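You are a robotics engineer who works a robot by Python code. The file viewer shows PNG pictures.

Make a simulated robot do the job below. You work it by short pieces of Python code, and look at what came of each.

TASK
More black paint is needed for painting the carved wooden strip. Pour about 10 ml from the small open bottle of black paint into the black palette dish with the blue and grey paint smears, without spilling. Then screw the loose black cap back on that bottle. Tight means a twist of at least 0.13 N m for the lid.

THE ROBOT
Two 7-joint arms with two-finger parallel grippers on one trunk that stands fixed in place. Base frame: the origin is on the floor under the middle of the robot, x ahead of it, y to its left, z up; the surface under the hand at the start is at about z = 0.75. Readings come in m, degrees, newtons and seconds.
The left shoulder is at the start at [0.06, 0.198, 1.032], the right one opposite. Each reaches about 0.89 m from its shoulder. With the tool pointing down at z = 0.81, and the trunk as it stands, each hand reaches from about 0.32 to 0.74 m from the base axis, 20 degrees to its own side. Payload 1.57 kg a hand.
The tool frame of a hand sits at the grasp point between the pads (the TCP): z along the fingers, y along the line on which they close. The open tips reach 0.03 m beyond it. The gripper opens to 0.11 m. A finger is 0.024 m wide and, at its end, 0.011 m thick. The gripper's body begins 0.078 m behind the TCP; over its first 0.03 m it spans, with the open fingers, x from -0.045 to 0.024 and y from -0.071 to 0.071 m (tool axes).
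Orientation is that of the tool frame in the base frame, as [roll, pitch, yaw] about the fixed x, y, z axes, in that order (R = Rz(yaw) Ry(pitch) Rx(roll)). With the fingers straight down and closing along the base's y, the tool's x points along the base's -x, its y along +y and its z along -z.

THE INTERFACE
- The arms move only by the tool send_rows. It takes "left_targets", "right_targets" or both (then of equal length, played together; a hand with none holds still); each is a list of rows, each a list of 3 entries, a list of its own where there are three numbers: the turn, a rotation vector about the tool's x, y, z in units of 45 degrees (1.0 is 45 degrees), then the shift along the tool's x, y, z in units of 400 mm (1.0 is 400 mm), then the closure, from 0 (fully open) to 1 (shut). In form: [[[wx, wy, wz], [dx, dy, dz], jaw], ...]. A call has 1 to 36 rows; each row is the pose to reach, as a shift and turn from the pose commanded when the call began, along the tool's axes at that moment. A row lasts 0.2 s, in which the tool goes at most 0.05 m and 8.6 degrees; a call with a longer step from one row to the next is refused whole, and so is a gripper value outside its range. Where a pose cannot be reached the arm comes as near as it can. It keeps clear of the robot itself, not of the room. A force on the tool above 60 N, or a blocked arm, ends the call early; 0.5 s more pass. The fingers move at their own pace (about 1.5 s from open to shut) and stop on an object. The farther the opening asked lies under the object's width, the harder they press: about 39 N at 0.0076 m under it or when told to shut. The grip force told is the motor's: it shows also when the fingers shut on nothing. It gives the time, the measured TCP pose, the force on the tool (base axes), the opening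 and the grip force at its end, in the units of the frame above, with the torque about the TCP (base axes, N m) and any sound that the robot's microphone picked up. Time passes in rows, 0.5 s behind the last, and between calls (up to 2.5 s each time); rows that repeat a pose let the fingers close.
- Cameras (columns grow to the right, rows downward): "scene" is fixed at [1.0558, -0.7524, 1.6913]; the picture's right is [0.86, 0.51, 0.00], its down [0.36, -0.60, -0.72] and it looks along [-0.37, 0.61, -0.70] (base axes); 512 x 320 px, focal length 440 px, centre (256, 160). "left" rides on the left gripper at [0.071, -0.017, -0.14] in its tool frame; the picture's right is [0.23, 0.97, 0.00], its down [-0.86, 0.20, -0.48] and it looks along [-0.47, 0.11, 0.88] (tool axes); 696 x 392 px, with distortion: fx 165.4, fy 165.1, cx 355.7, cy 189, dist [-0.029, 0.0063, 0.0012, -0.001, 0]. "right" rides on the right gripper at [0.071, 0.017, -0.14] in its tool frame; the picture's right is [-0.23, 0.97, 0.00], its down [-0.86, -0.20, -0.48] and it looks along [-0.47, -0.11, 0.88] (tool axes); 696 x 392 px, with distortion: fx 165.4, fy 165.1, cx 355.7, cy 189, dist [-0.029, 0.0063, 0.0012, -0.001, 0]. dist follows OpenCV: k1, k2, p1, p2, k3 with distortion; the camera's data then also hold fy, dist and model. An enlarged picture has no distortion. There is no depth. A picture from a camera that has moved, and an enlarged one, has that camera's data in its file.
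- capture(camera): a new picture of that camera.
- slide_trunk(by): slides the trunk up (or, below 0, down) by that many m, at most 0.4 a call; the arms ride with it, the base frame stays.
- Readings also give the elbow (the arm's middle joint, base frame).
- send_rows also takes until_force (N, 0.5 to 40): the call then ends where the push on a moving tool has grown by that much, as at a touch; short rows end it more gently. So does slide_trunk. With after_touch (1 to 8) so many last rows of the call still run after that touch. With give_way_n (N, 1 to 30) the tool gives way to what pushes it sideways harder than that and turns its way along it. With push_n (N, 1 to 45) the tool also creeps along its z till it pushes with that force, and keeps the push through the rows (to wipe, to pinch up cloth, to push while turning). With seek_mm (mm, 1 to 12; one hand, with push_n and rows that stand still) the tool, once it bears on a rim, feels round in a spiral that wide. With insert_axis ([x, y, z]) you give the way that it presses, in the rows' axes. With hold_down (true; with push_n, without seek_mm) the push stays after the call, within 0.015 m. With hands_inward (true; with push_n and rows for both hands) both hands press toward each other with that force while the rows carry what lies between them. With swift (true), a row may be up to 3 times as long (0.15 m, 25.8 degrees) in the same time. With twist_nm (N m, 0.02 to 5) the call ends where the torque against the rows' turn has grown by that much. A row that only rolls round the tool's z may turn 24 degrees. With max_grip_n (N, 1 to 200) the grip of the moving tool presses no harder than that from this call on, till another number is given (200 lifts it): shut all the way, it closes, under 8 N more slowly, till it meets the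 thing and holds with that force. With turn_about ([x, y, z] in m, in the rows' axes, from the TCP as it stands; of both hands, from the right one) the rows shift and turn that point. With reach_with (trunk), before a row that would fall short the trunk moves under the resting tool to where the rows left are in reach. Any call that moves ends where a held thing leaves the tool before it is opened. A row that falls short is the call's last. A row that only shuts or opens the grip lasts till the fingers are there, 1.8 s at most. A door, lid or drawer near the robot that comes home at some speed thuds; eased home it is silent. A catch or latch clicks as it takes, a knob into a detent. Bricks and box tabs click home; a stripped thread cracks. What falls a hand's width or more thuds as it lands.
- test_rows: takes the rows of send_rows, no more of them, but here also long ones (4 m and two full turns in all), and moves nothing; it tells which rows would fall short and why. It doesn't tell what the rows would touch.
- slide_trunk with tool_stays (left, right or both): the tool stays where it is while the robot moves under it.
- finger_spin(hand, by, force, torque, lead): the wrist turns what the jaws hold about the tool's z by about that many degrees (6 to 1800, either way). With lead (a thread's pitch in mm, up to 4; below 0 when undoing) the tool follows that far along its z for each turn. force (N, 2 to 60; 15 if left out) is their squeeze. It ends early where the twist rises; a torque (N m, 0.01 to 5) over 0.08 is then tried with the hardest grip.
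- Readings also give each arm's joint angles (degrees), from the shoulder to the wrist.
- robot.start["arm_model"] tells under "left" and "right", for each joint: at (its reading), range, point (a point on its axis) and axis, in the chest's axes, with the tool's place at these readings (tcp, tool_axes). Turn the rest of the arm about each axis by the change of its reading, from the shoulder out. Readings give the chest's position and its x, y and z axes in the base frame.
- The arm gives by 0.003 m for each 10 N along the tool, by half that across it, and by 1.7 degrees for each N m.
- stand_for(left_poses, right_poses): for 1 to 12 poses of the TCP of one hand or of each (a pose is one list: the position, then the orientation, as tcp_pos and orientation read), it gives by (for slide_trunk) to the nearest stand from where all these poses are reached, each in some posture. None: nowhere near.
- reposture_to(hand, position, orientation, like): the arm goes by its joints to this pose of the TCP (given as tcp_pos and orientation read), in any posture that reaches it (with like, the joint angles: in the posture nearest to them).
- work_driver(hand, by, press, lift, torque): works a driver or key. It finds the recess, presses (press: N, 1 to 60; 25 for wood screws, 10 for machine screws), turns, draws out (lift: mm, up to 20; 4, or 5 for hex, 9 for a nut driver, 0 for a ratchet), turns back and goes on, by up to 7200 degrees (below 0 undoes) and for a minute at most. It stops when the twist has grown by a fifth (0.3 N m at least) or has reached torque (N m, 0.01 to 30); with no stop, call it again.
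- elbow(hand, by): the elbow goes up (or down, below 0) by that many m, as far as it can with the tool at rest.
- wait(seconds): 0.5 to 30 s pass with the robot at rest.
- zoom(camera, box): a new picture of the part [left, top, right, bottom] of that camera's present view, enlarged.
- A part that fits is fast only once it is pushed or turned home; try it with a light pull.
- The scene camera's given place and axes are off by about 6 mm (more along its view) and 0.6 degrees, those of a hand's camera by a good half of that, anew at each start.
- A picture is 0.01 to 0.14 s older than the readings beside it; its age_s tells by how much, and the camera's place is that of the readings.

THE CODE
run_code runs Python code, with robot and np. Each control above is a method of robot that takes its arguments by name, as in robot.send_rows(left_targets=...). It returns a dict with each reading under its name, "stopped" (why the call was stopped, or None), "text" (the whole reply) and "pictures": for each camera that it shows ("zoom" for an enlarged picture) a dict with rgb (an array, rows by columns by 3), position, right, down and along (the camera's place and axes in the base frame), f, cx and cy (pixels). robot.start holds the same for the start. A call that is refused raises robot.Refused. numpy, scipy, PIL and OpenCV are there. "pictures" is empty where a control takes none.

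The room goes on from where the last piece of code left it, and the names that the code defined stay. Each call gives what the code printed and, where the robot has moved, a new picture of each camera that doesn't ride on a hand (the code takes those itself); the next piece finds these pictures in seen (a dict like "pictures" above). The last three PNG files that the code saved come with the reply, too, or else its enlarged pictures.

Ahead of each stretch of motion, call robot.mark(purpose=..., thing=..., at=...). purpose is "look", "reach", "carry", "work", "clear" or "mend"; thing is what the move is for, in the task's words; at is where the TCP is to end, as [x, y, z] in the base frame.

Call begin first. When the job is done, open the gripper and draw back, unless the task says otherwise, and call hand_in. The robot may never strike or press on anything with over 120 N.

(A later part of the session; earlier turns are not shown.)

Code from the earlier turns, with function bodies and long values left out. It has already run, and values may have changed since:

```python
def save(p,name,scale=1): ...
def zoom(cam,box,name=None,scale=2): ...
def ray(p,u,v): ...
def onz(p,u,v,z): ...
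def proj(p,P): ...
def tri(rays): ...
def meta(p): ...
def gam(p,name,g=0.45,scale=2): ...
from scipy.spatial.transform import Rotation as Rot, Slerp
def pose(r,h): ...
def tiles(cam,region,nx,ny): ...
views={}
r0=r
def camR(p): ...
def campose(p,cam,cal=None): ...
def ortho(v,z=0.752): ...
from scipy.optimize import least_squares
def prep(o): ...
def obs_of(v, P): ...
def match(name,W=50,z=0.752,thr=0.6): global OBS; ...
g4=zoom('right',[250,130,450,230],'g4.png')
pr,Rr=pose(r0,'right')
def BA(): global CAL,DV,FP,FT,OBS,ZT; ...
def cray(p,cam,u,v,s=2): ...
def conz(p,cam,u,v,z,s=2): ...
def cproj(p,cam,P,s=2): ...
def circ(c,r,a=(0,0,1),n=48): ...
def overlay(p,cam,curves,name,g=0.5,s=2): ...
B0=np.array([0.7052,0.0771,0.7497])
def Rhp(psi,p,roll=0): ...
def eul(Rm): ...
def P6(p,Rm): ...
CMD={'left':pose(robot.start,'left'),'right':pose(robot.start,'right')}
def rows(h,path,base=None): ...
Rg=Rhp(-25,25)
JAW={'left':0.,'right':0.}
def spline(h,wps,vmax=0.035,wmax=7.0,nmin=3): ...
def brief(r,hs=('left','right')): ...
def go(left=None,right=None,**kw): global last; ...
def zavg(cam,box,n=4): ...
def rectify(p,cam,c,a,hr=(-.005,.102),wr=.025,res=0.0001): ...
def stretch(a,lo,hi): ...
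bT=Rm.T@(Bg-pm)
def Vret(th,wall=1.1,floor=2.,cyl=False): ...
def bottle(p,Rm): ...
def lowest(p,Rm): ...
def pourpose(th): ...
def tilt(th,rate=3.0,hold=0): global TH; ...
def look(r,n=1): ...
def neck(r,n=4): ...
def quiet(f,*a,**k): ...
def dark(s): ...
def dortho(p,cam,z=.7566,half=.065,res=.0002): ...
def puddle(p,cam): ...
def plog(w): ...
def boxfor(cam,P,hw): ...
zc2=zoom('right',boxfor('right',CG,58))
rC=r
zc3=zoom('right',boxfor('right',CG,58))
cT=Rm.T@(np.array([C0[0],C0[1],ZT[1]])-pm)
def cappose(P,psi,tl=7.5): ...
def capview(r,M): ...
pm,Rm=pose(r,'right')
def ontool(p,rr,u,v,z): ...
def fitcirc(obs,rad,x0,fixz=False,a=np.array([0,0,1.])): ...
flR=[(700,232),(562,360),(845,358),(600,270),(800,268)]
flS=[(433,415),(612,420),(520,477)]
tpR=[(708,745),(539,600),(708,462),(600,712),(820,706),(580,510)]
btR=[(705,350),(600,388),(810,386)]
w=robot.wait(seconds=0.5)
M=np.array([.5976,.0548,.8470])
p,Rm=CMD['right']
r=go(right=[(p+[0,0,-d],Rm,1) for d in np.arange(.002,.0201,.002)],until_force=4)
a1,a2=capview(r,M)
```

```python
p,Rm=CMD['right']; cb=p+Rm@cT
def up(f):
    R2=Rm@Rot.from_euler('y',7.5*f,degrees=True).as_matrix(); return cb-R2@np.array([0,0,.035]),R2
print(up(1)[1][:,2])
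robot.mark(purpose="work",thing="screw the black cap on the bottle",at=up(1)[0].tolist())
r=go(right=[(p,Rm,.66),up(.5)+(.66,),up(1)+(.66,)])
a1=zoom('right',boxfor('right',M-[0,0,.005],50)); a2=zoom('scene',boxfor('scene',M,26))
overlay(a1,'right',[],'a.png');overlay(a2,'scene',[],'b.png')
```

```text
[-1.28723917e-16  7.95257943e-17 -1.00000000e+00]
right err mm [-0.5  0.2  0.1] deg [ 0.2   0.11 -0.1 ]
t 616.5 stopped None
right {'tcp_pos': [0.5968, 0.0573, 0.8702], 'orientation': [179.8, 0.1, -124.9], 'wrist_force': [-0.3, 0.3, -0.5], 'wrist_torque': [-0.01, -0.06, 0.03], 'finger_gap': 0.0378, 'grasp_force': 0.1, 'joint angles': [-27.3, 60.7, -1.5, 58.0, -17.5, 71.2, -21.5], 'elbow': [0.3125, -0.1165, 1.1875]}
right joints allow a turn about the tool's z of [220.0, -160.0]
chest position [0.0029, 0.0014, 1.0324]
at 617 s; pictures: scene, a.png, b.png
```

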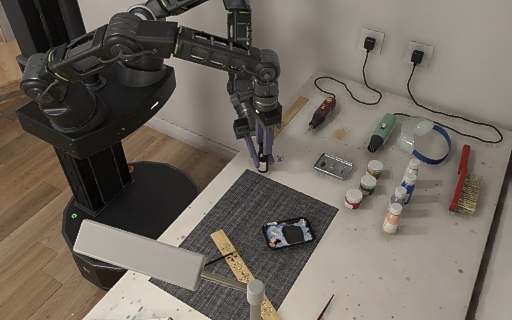

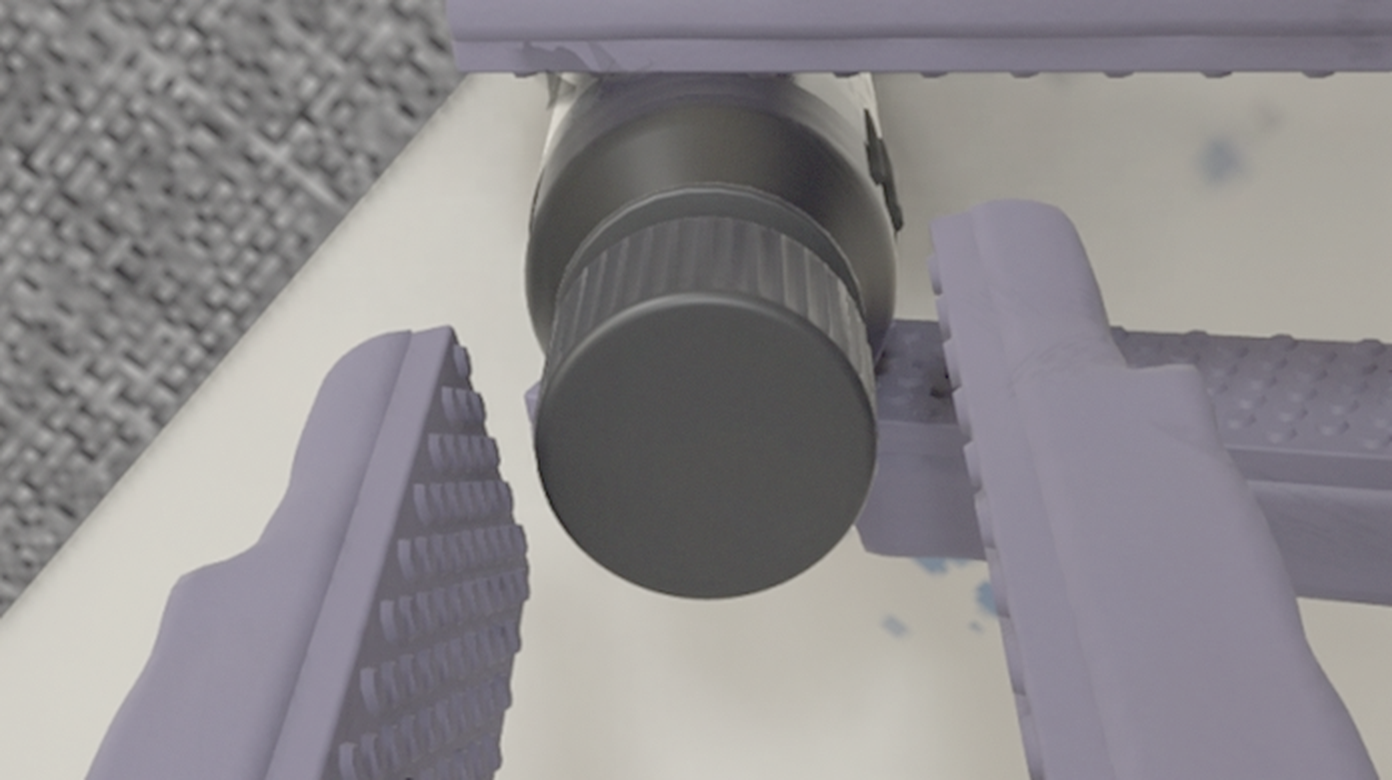

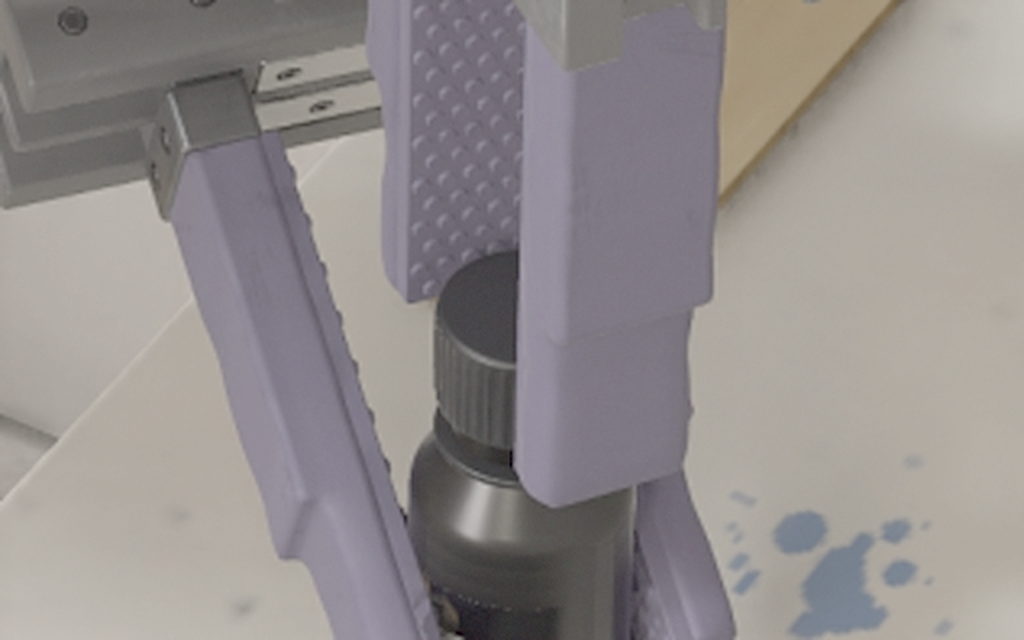

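```python
c,e=fitcirc([(a1,'right',[(706,598),(535,440),(877,440),(706,292),(590,558),(822,556)])],.0131,[.597,.055,.8512]);print(c,e)
c2,e=fitcirc([(a1,'right',[(706,598),(535,440),(877,440),(706,292),(590,558),(822,556)])],.0131,[.597,.055,.8512],True);print(c2,e)
pm,Rm=pose(r,'right')
t1,t2=conz(a1,'right',451,326,.8402),conz(a1,'right',932,222,.8402); mid=(t1+t2)/2-Rm[:,0]*.0112
print(mid,np.linalg.norm(t1-t2),'from cam pose',a1['position']-Rm@[.0714,.0172,-.140],'reading',pm)
print('scene cap',fitcirc([(a2,'scene',[(435,312),(470,265),(517,251),(470,354),(515,366)])],.0131,[.597,.055,.8512],True))
lab0=zoom('left',[270,130,440,226])
save(lab0,'a.png',1)
```

```text
[0.597  0.0551 0.8525] [-0.04  0.01  0.12 -0.06  0.06 -0.09]
[0.5975 0.0556] [ 0.03  0.12  0.23  0.09  0.14 -0.01]
[0.59725285 0.05683429 0.84021955] 0.03945084471148431 from cam pose [0.59699674 0.05799799 0.86826564] reading [0.5968 0.0573 0.8702]
scene cap (array([0.5968, 0.0553]), array([ 0.36, -0.4 , -0.11, -0.08, -0.38]))
at 617 s; pictures: a.png
```

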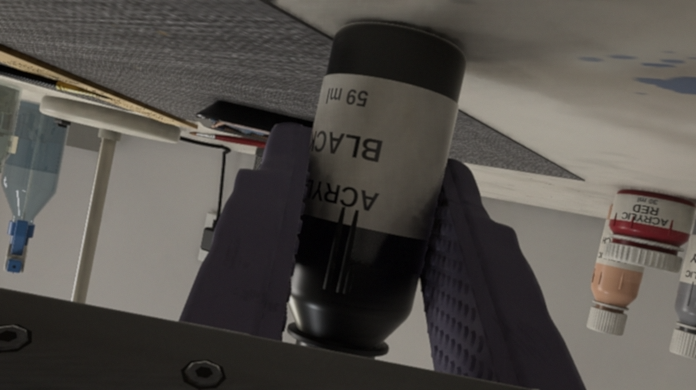

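```python
p,Rm=CMD['right']; p2=p+[.0002,-.0011,0]
r=go(right=[(p2,Rm,.70),(p2,Rm,1.)]); print(r['left_wrist_force'])
r=robot.finger_spin(hand='right',by=720,force=15,torque=0.22,lead=3)
print(r['text']); CMD['right']=pose(r,'right')
a1=zoom('right',boxfor('right',M-[0,0,.005],50)); a2=zoom('scene',boxfor('scene',M,26))
overlay(a1,'right',[],'a.png');overlay(a2,'scene',[],'b.png');zoom('left',[270,130,440,226],'c.png',1)
```

```text
right err mm [-1.2 -1.5 -0.7] deg [ 0.34  0.13 -0.1 ]
t 618.2 stopped None
right {'tcp_pos': [0.5963, 0.0545, 0.8694], 'orientation': [179.7, 0.2, -124.9], 'wrist_force': [-0.4, 0.7, 0.5], 'wrist_torque': [0.0, 0.07, 0.0], 'finger_gap': 0.0258, 'grasp_force': 13.9, 'joint angles': [-27.1, 60.4, -1.5, 58.5, -17.4, 70.9, -21.6], 'elbow': [0.3163, -0.1191, 1.1882]}
right joints allow a turn about the tool's z of [220.0, -160.0]
chest position [0.0029, 0.0013, 1.0324]
[1.2, -0.7, 0.0]
t: 635.0
left_tcp_pos: [0.5893, 0.062, 0.7996]
left_orientation: [179.8, 65.1, 139.8]
left_wrist_force: [0.3, -0.1, -0.6]
left_mean force: [0.74, 0.53, -0.39]
left_wrist_torque: [0.02, 0.03, -0.02]
left_finger_gap: 0.0328
left_grasp_force: 17.2
left_joint angles: [21.6, 45.7, 14.8, 120.8, -44.8, -35.7, -16.3]
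left_elbow: [0.2905, 0.3402, 1.1829]
right_tcp_pos: [0.5961, 0.0569, 0.8674]
right_orientation: [-179.5, -0.4, -148.3]
right_wrist_force: [0.4, 0.1, 0.5]
right_mean force: [-0.21, -0.46, -0.23]
right_wrist_torque: [0.0, -0.02, -0.01]
right_finger_gap: 0.0403
right_grasp_force: 0.1
right_joint angles: [-28.9, 61.2, -4.4, 57.8, -15.4, 71.2, 0.9]
right_elbow: [0.3119, -0.1087, 1.1872]
trunk travel left (down, up): [-0.48, 0.11]
chest position: [0.0029, 0.0013, 1.0324]
chest axes: [[1.0, 0.0, -0.0023], [0.0, 1.0, -0.0008], [0.0023, 0.0008, 1.0]]
fingers rolled: 262.0
strokes: 4
stopped: the twist at the wrist rose to the torque asked for
at 635 s; pictures: scene, a.png, b.png, c.png
```

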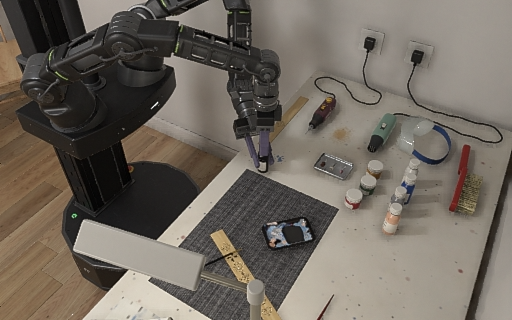

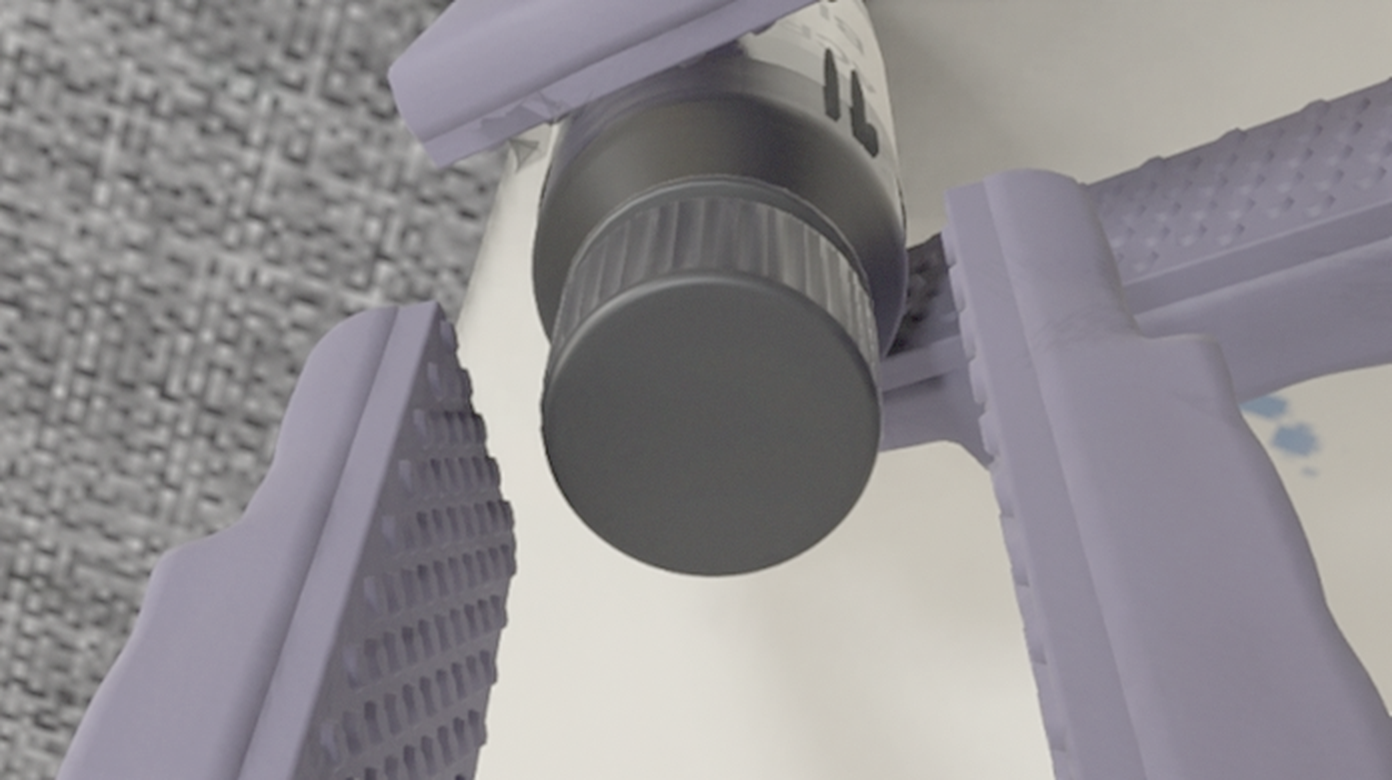

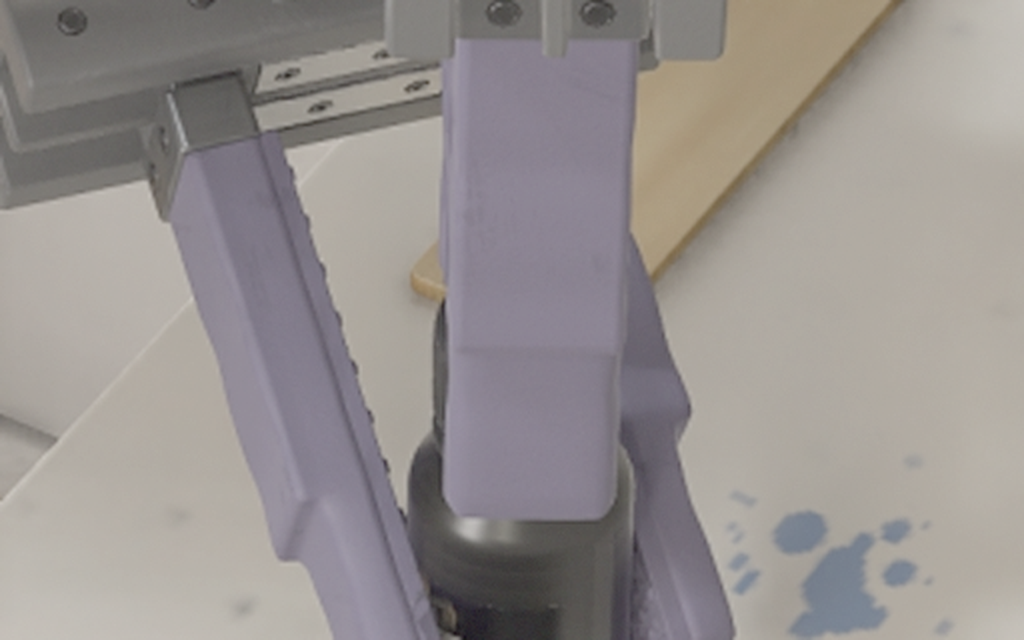

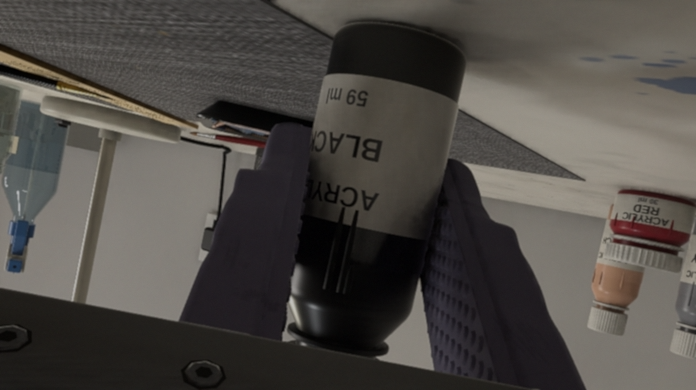

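```python
p,Rm=CMD['right']; JAW['right']=.63
pe=np.array([.54,-.16,1.0])
robot.mark(purpose="clear",thing="black cap",at=pe.tolist())
path=spline('right',[(p+[0,-.002,.04],Rm,.58),(p+[-.02,-.08,.10],Rhp(20,88),.3),(pe,Rhp(0,88),0)],vmax=.033)
print(robot.test_rows(right_targets=rows('right',path))['text'])
r=go(right=path)
a2=zavg('scene',boxfor('scene',M-[0,0,.02],28),2); a1=zavg('right',boxfor('right',M-[0,0,.02],40),2)
overlay(a1,'right',[],'a.png');overlay(a2,'scene',[],'b.png');zoom('scene',[365,180,435,240],'c.png')
```

```text
every row is in reach
right err mm [-0.2 -1.8 -1.4] deg [ 0.2  -0.2   0.01]
t 638.6 stopped None
right {'tcp_pos': [0.5398, -0.1618, 0.9986], 'orientation': [179.8, 2.2, 180.0], 'wrist_force': [0.6, 0.1, 0.6], 'wrist_torque': [0.0, 0.01, 0.03], 'finger_gap': 0.1099, 'grasp_force': 0.1, 'joint angles': [-23.7, 23.4, -14.2, 87.6, -15.1, 71.6, 15.2], 'elbow': [0.2064, -0.2425, 1.3008]}
right joints allow a turn about the tool's z of [190.0, -200.0]
chest position [0.0027, -0.0006, 1.0309]
at 639 s; pictures: scene, a.png, b.png, c.png
```

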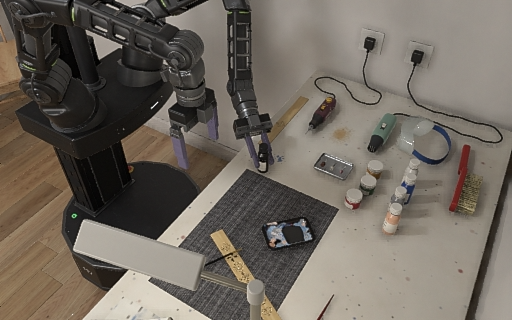

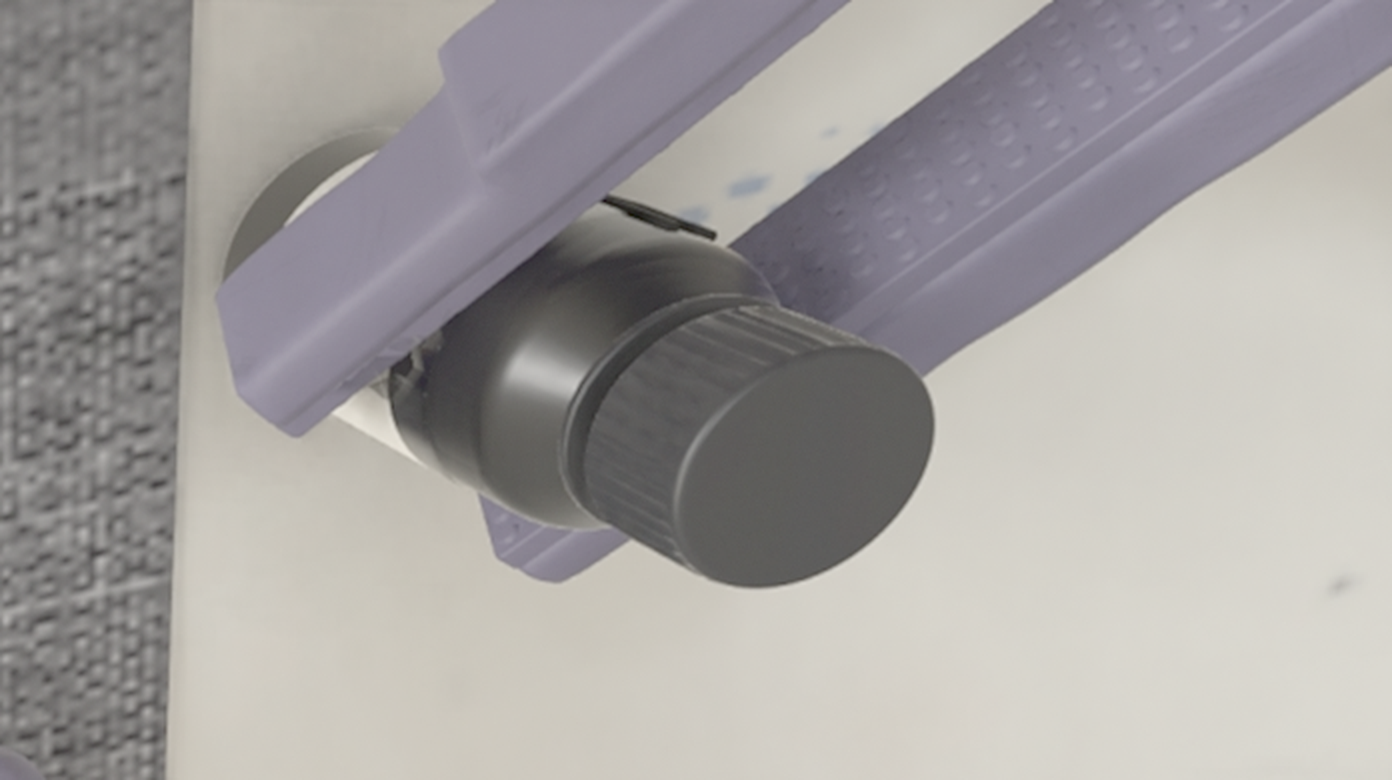

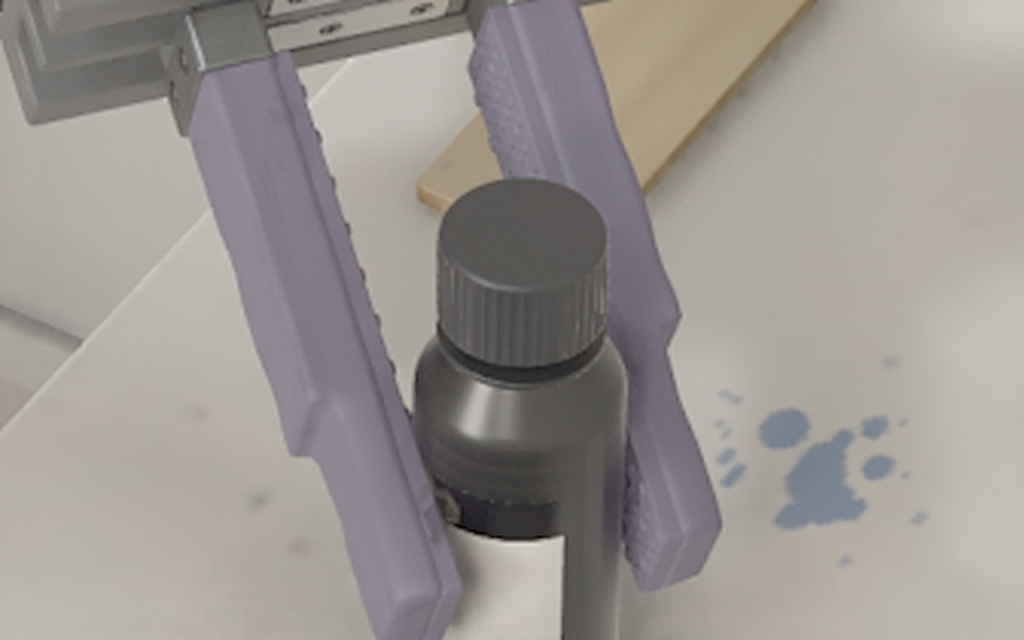

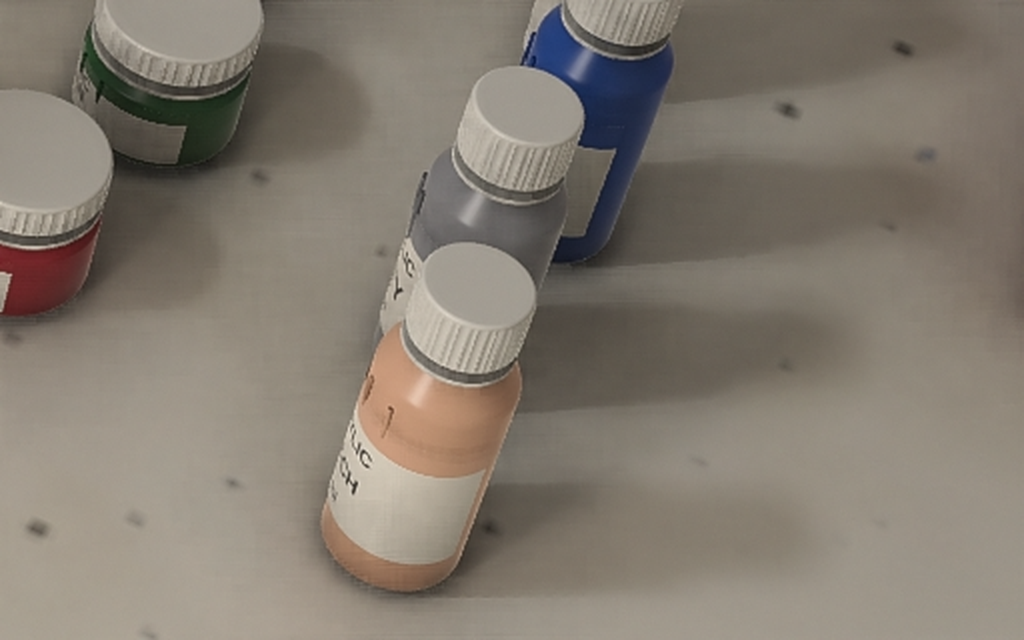

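```python
CMD['left']=pose(r,'left'); p,Rm=CMD['left']; pb=B0-Rg@bT
robot.mark(purpose="carry",thing="small bottle of black paint",at=pb.tolist())
path=spline('left',[(p+[.012,.002,.02],Rhp(-38,25),1),(pb+[-.012,-.002,.022],Rhp(-26,25),1),(pb+[0,0,.005],Rg,1)],vmax=.028)
r=go(left=path)
r=go(left=[(pb+[0,0,d],Rg,1) for d in (.003,.001,-.001,-.003,-.005)],until_force=2.5)
print(bottle(*pose(r,'left')))
zoom('left',[270,110,440,206],'a.png',1);zoom('scene',[262,140,334,185],'b.png')
```

```text
left err mm [-0.6 -0.5 -1.6] deg [-0.19  0.2  -0.24]
t 640.5 stopped None
left {'tcp_pos': [0.6955, 0.081, 0.8017], 'orientation': [-179.4, 64.9, 155.3], 'wrist_force': [0.1, -0.4, 0.1], 'wrist_torque': [0.01, 0.02, -0.02], 'finger_gap': 0.0328, 'grasp_force': 17.2, 'joint angles': [12.0, 52.1, 10.8, 104.1, -23.4, -32.2, -19.5], 'elbow': [0.3206, 0.2987, 1.1717]}
left joints allow a turn about the tool's z of [260.0, -330.0]
chest position [0.0029, -0.0007, 1.0309]
left err mm [-0.5 -0.7  5.5] deg [-0.11  0.27 -0.35]
t 641.9 stopped stopped in row 4 (left hand): the force on the tool changed by as much as was asked; the commanded pose now lies on the row's line, as far along as the tool got
left {'tcp_pos': [0.6956, 0.0808, 0.7988], 'orientation': [-179.5, 64.8, 155.1], 'wrist_force': [-0.4, -0.8, 0.5], 'wrist_torque': [-0.02, -0.03, 0.0], 'finger_gap': 0.0328, 'grasp_force': 17.3, 'joint angles': [12.0, 52.6, 10.7, 103.8, -23.5, -32.4, -19.5], 'elbow': [0.325, 0.2991, 1.1654]}
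left joints allow a turn about the tool's z of [260.0, -330.0]
chest position [0.0028, -0.0007, 1.0309]
stopped in row 4 (left hand) the force on the tool changed by as much as was asked; the commanded pose now lies on the row's line, as far along as the tool got
{'a': array([0.00474059, 0.00186536, 0.99998702]), 'base': array([0.7044156 , 0.07620903, 0.75016536]), 'mouth': array([0.70486927, 0.07638754, 0.84586412]), 'lip': array([0.7137094 , 0.07986601, 0.84581572]), 'tilt': np.float64(0.2918881452175842)}
at 642 s; pictures: scene, a.png, b.png
```

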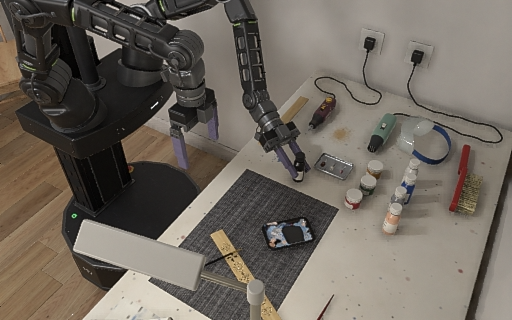

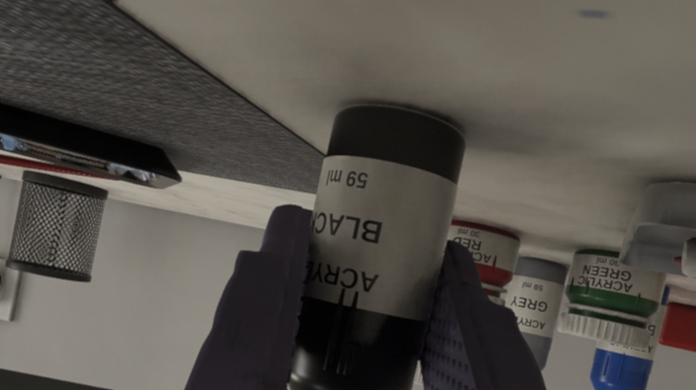

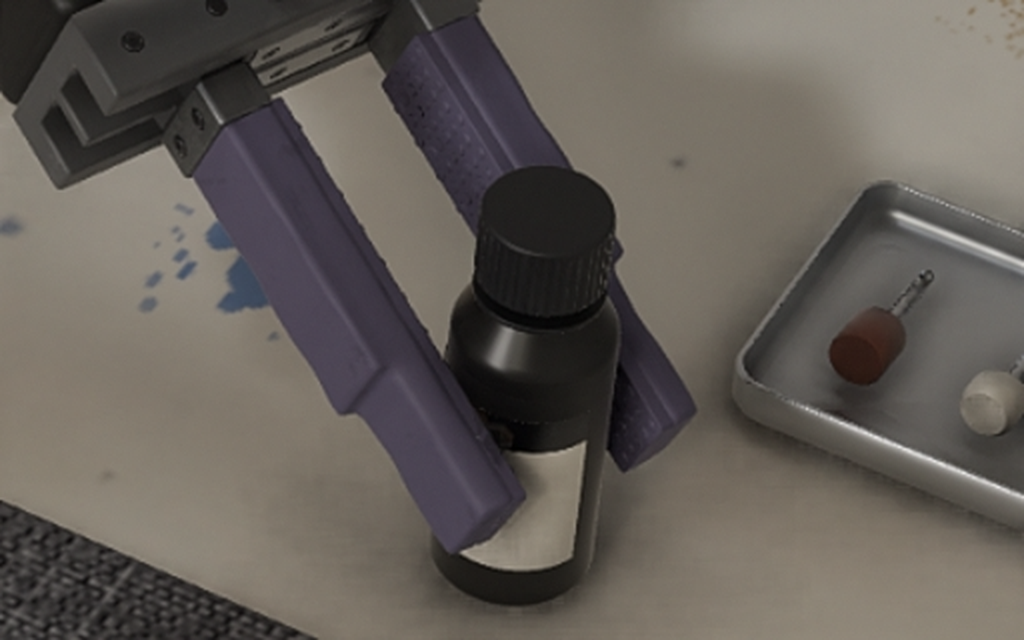

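```python
p,Rm=CMD['left']; pe=np.array([.56,.18,.95])
robot.mark(purpose="clear",thing="small bottle of black paint",at=pe.tolist())
JAW['left']=.42
path=[(p,Rm,.42)]+spline('left',[(p-Rm[:,2]*.07,Rm,.35),(pe,Rhp(-15,50),0)],vmax=.03)
print(robot.test_rows(left_targets=rows('left',path))['text'])
r=go(left=path)
zoom('scene',[230,140,390,260],'a.png',2.5);zoom('right',[330,130,510,230],'b.png');zoom('scene',[252,205,326,255],'c.png')
```

```text
every row is in reach
left err mm [-1.1 -0.4  0.7] deg [ 0.05 -0.12  0.46]
t 645.6 stopped None
left {'tcp_pos': [0.5589, 0.1796, 0.9507], 'orientation': [179.9, 40.1, 165.4], 'wrist_force': [0.8, -0.1, -0.5], 'wrist_torque': [-0.02, 0.01, -0.01], 'finger_gap': 0.1075, 'grasp_force': 0.1, 'joint angles': [-55.3, 11.5, -56.0, 125.0, 6.8, 9.9, -24.8], 'elbow': [0.1327, 0.2535, 1.3325]}
left joints allow a turn about the tool's z of [190.0, -250.0]
chest position [0.0022, -0.0008, 1.0309]
at 646 s; pictures: scene, a.png, b.png, c.png
```

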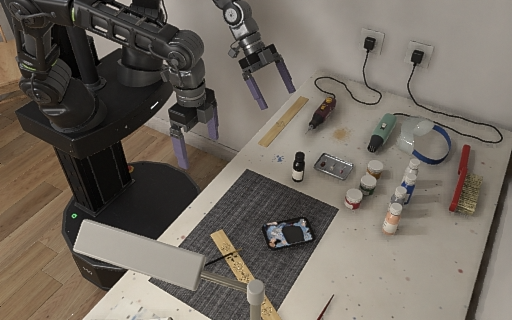

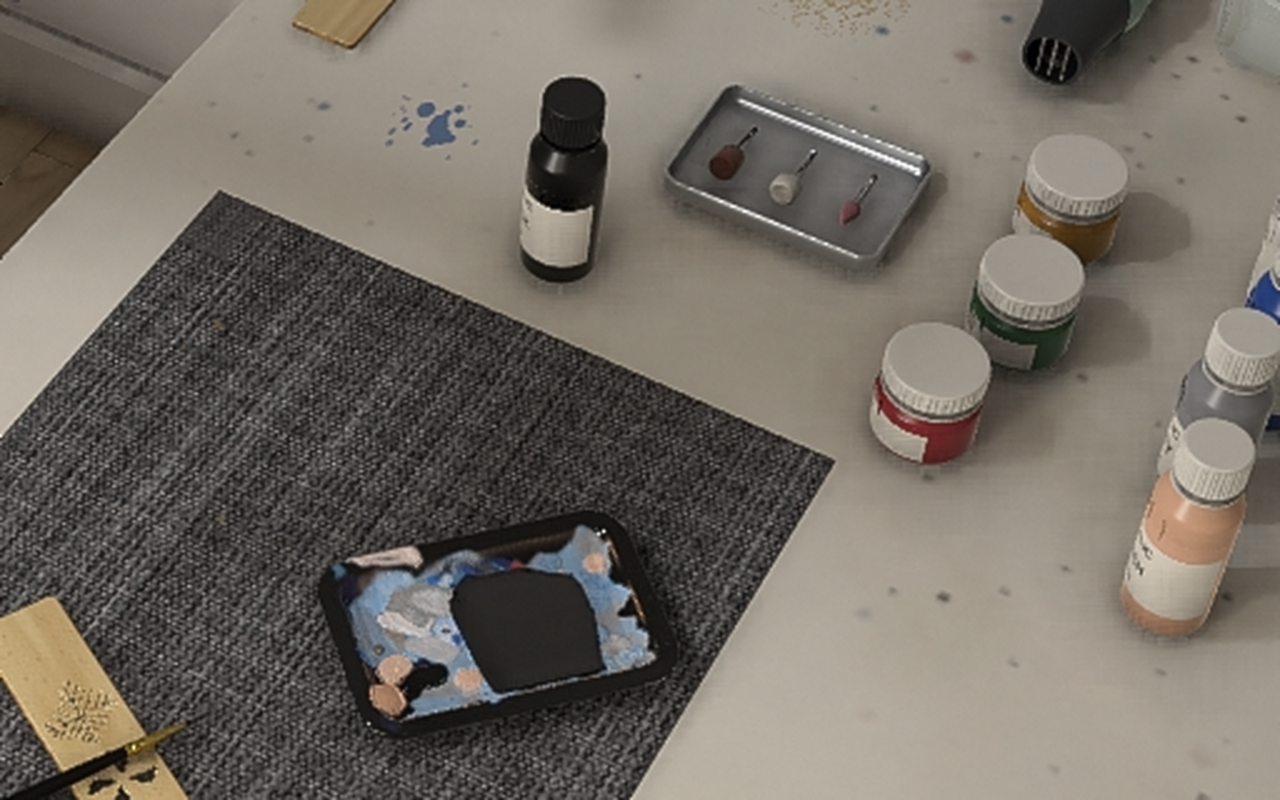

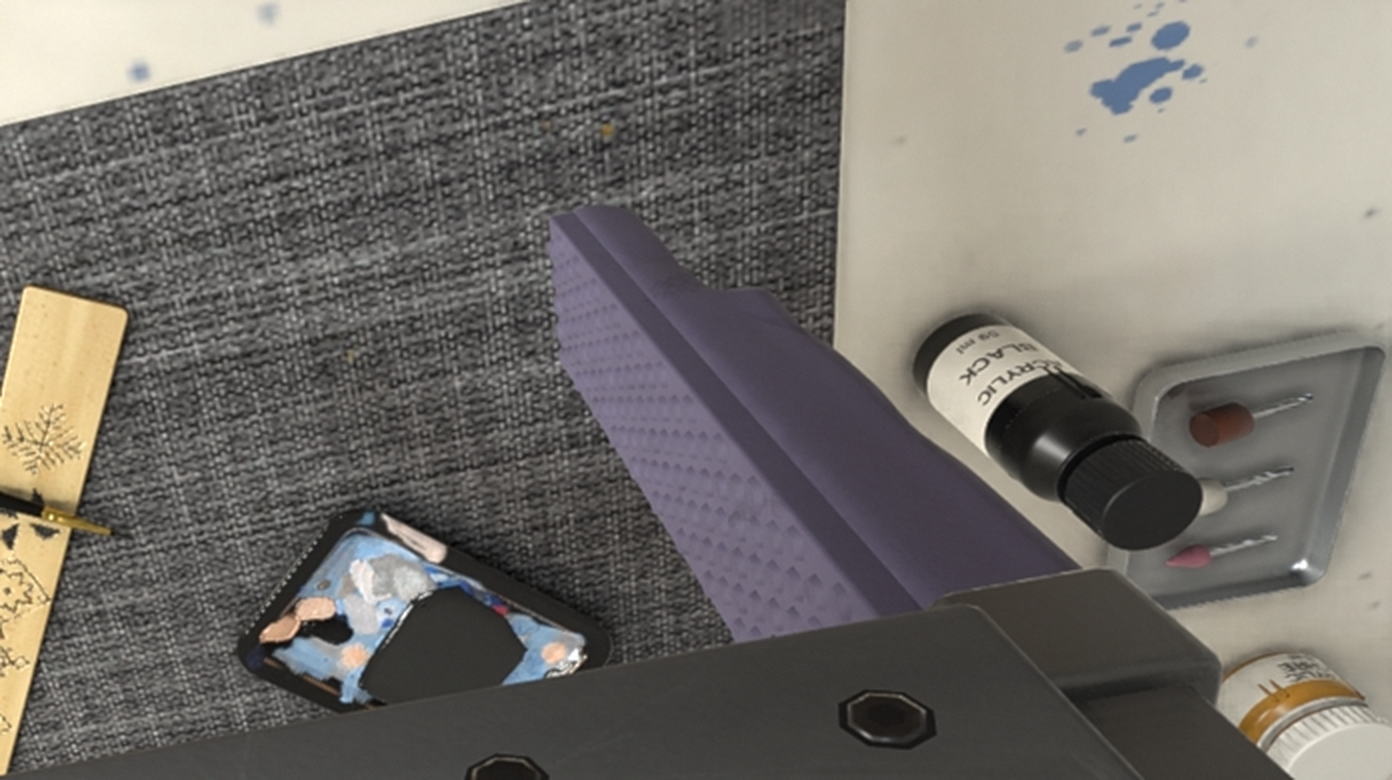

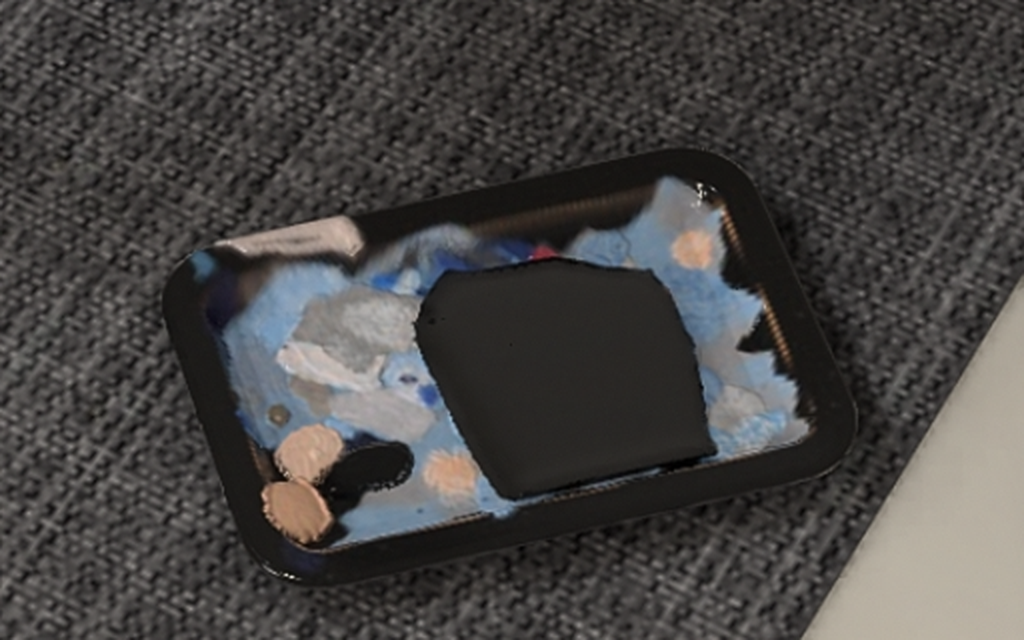

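Request:
hand_in()

```text
Handed in.
```

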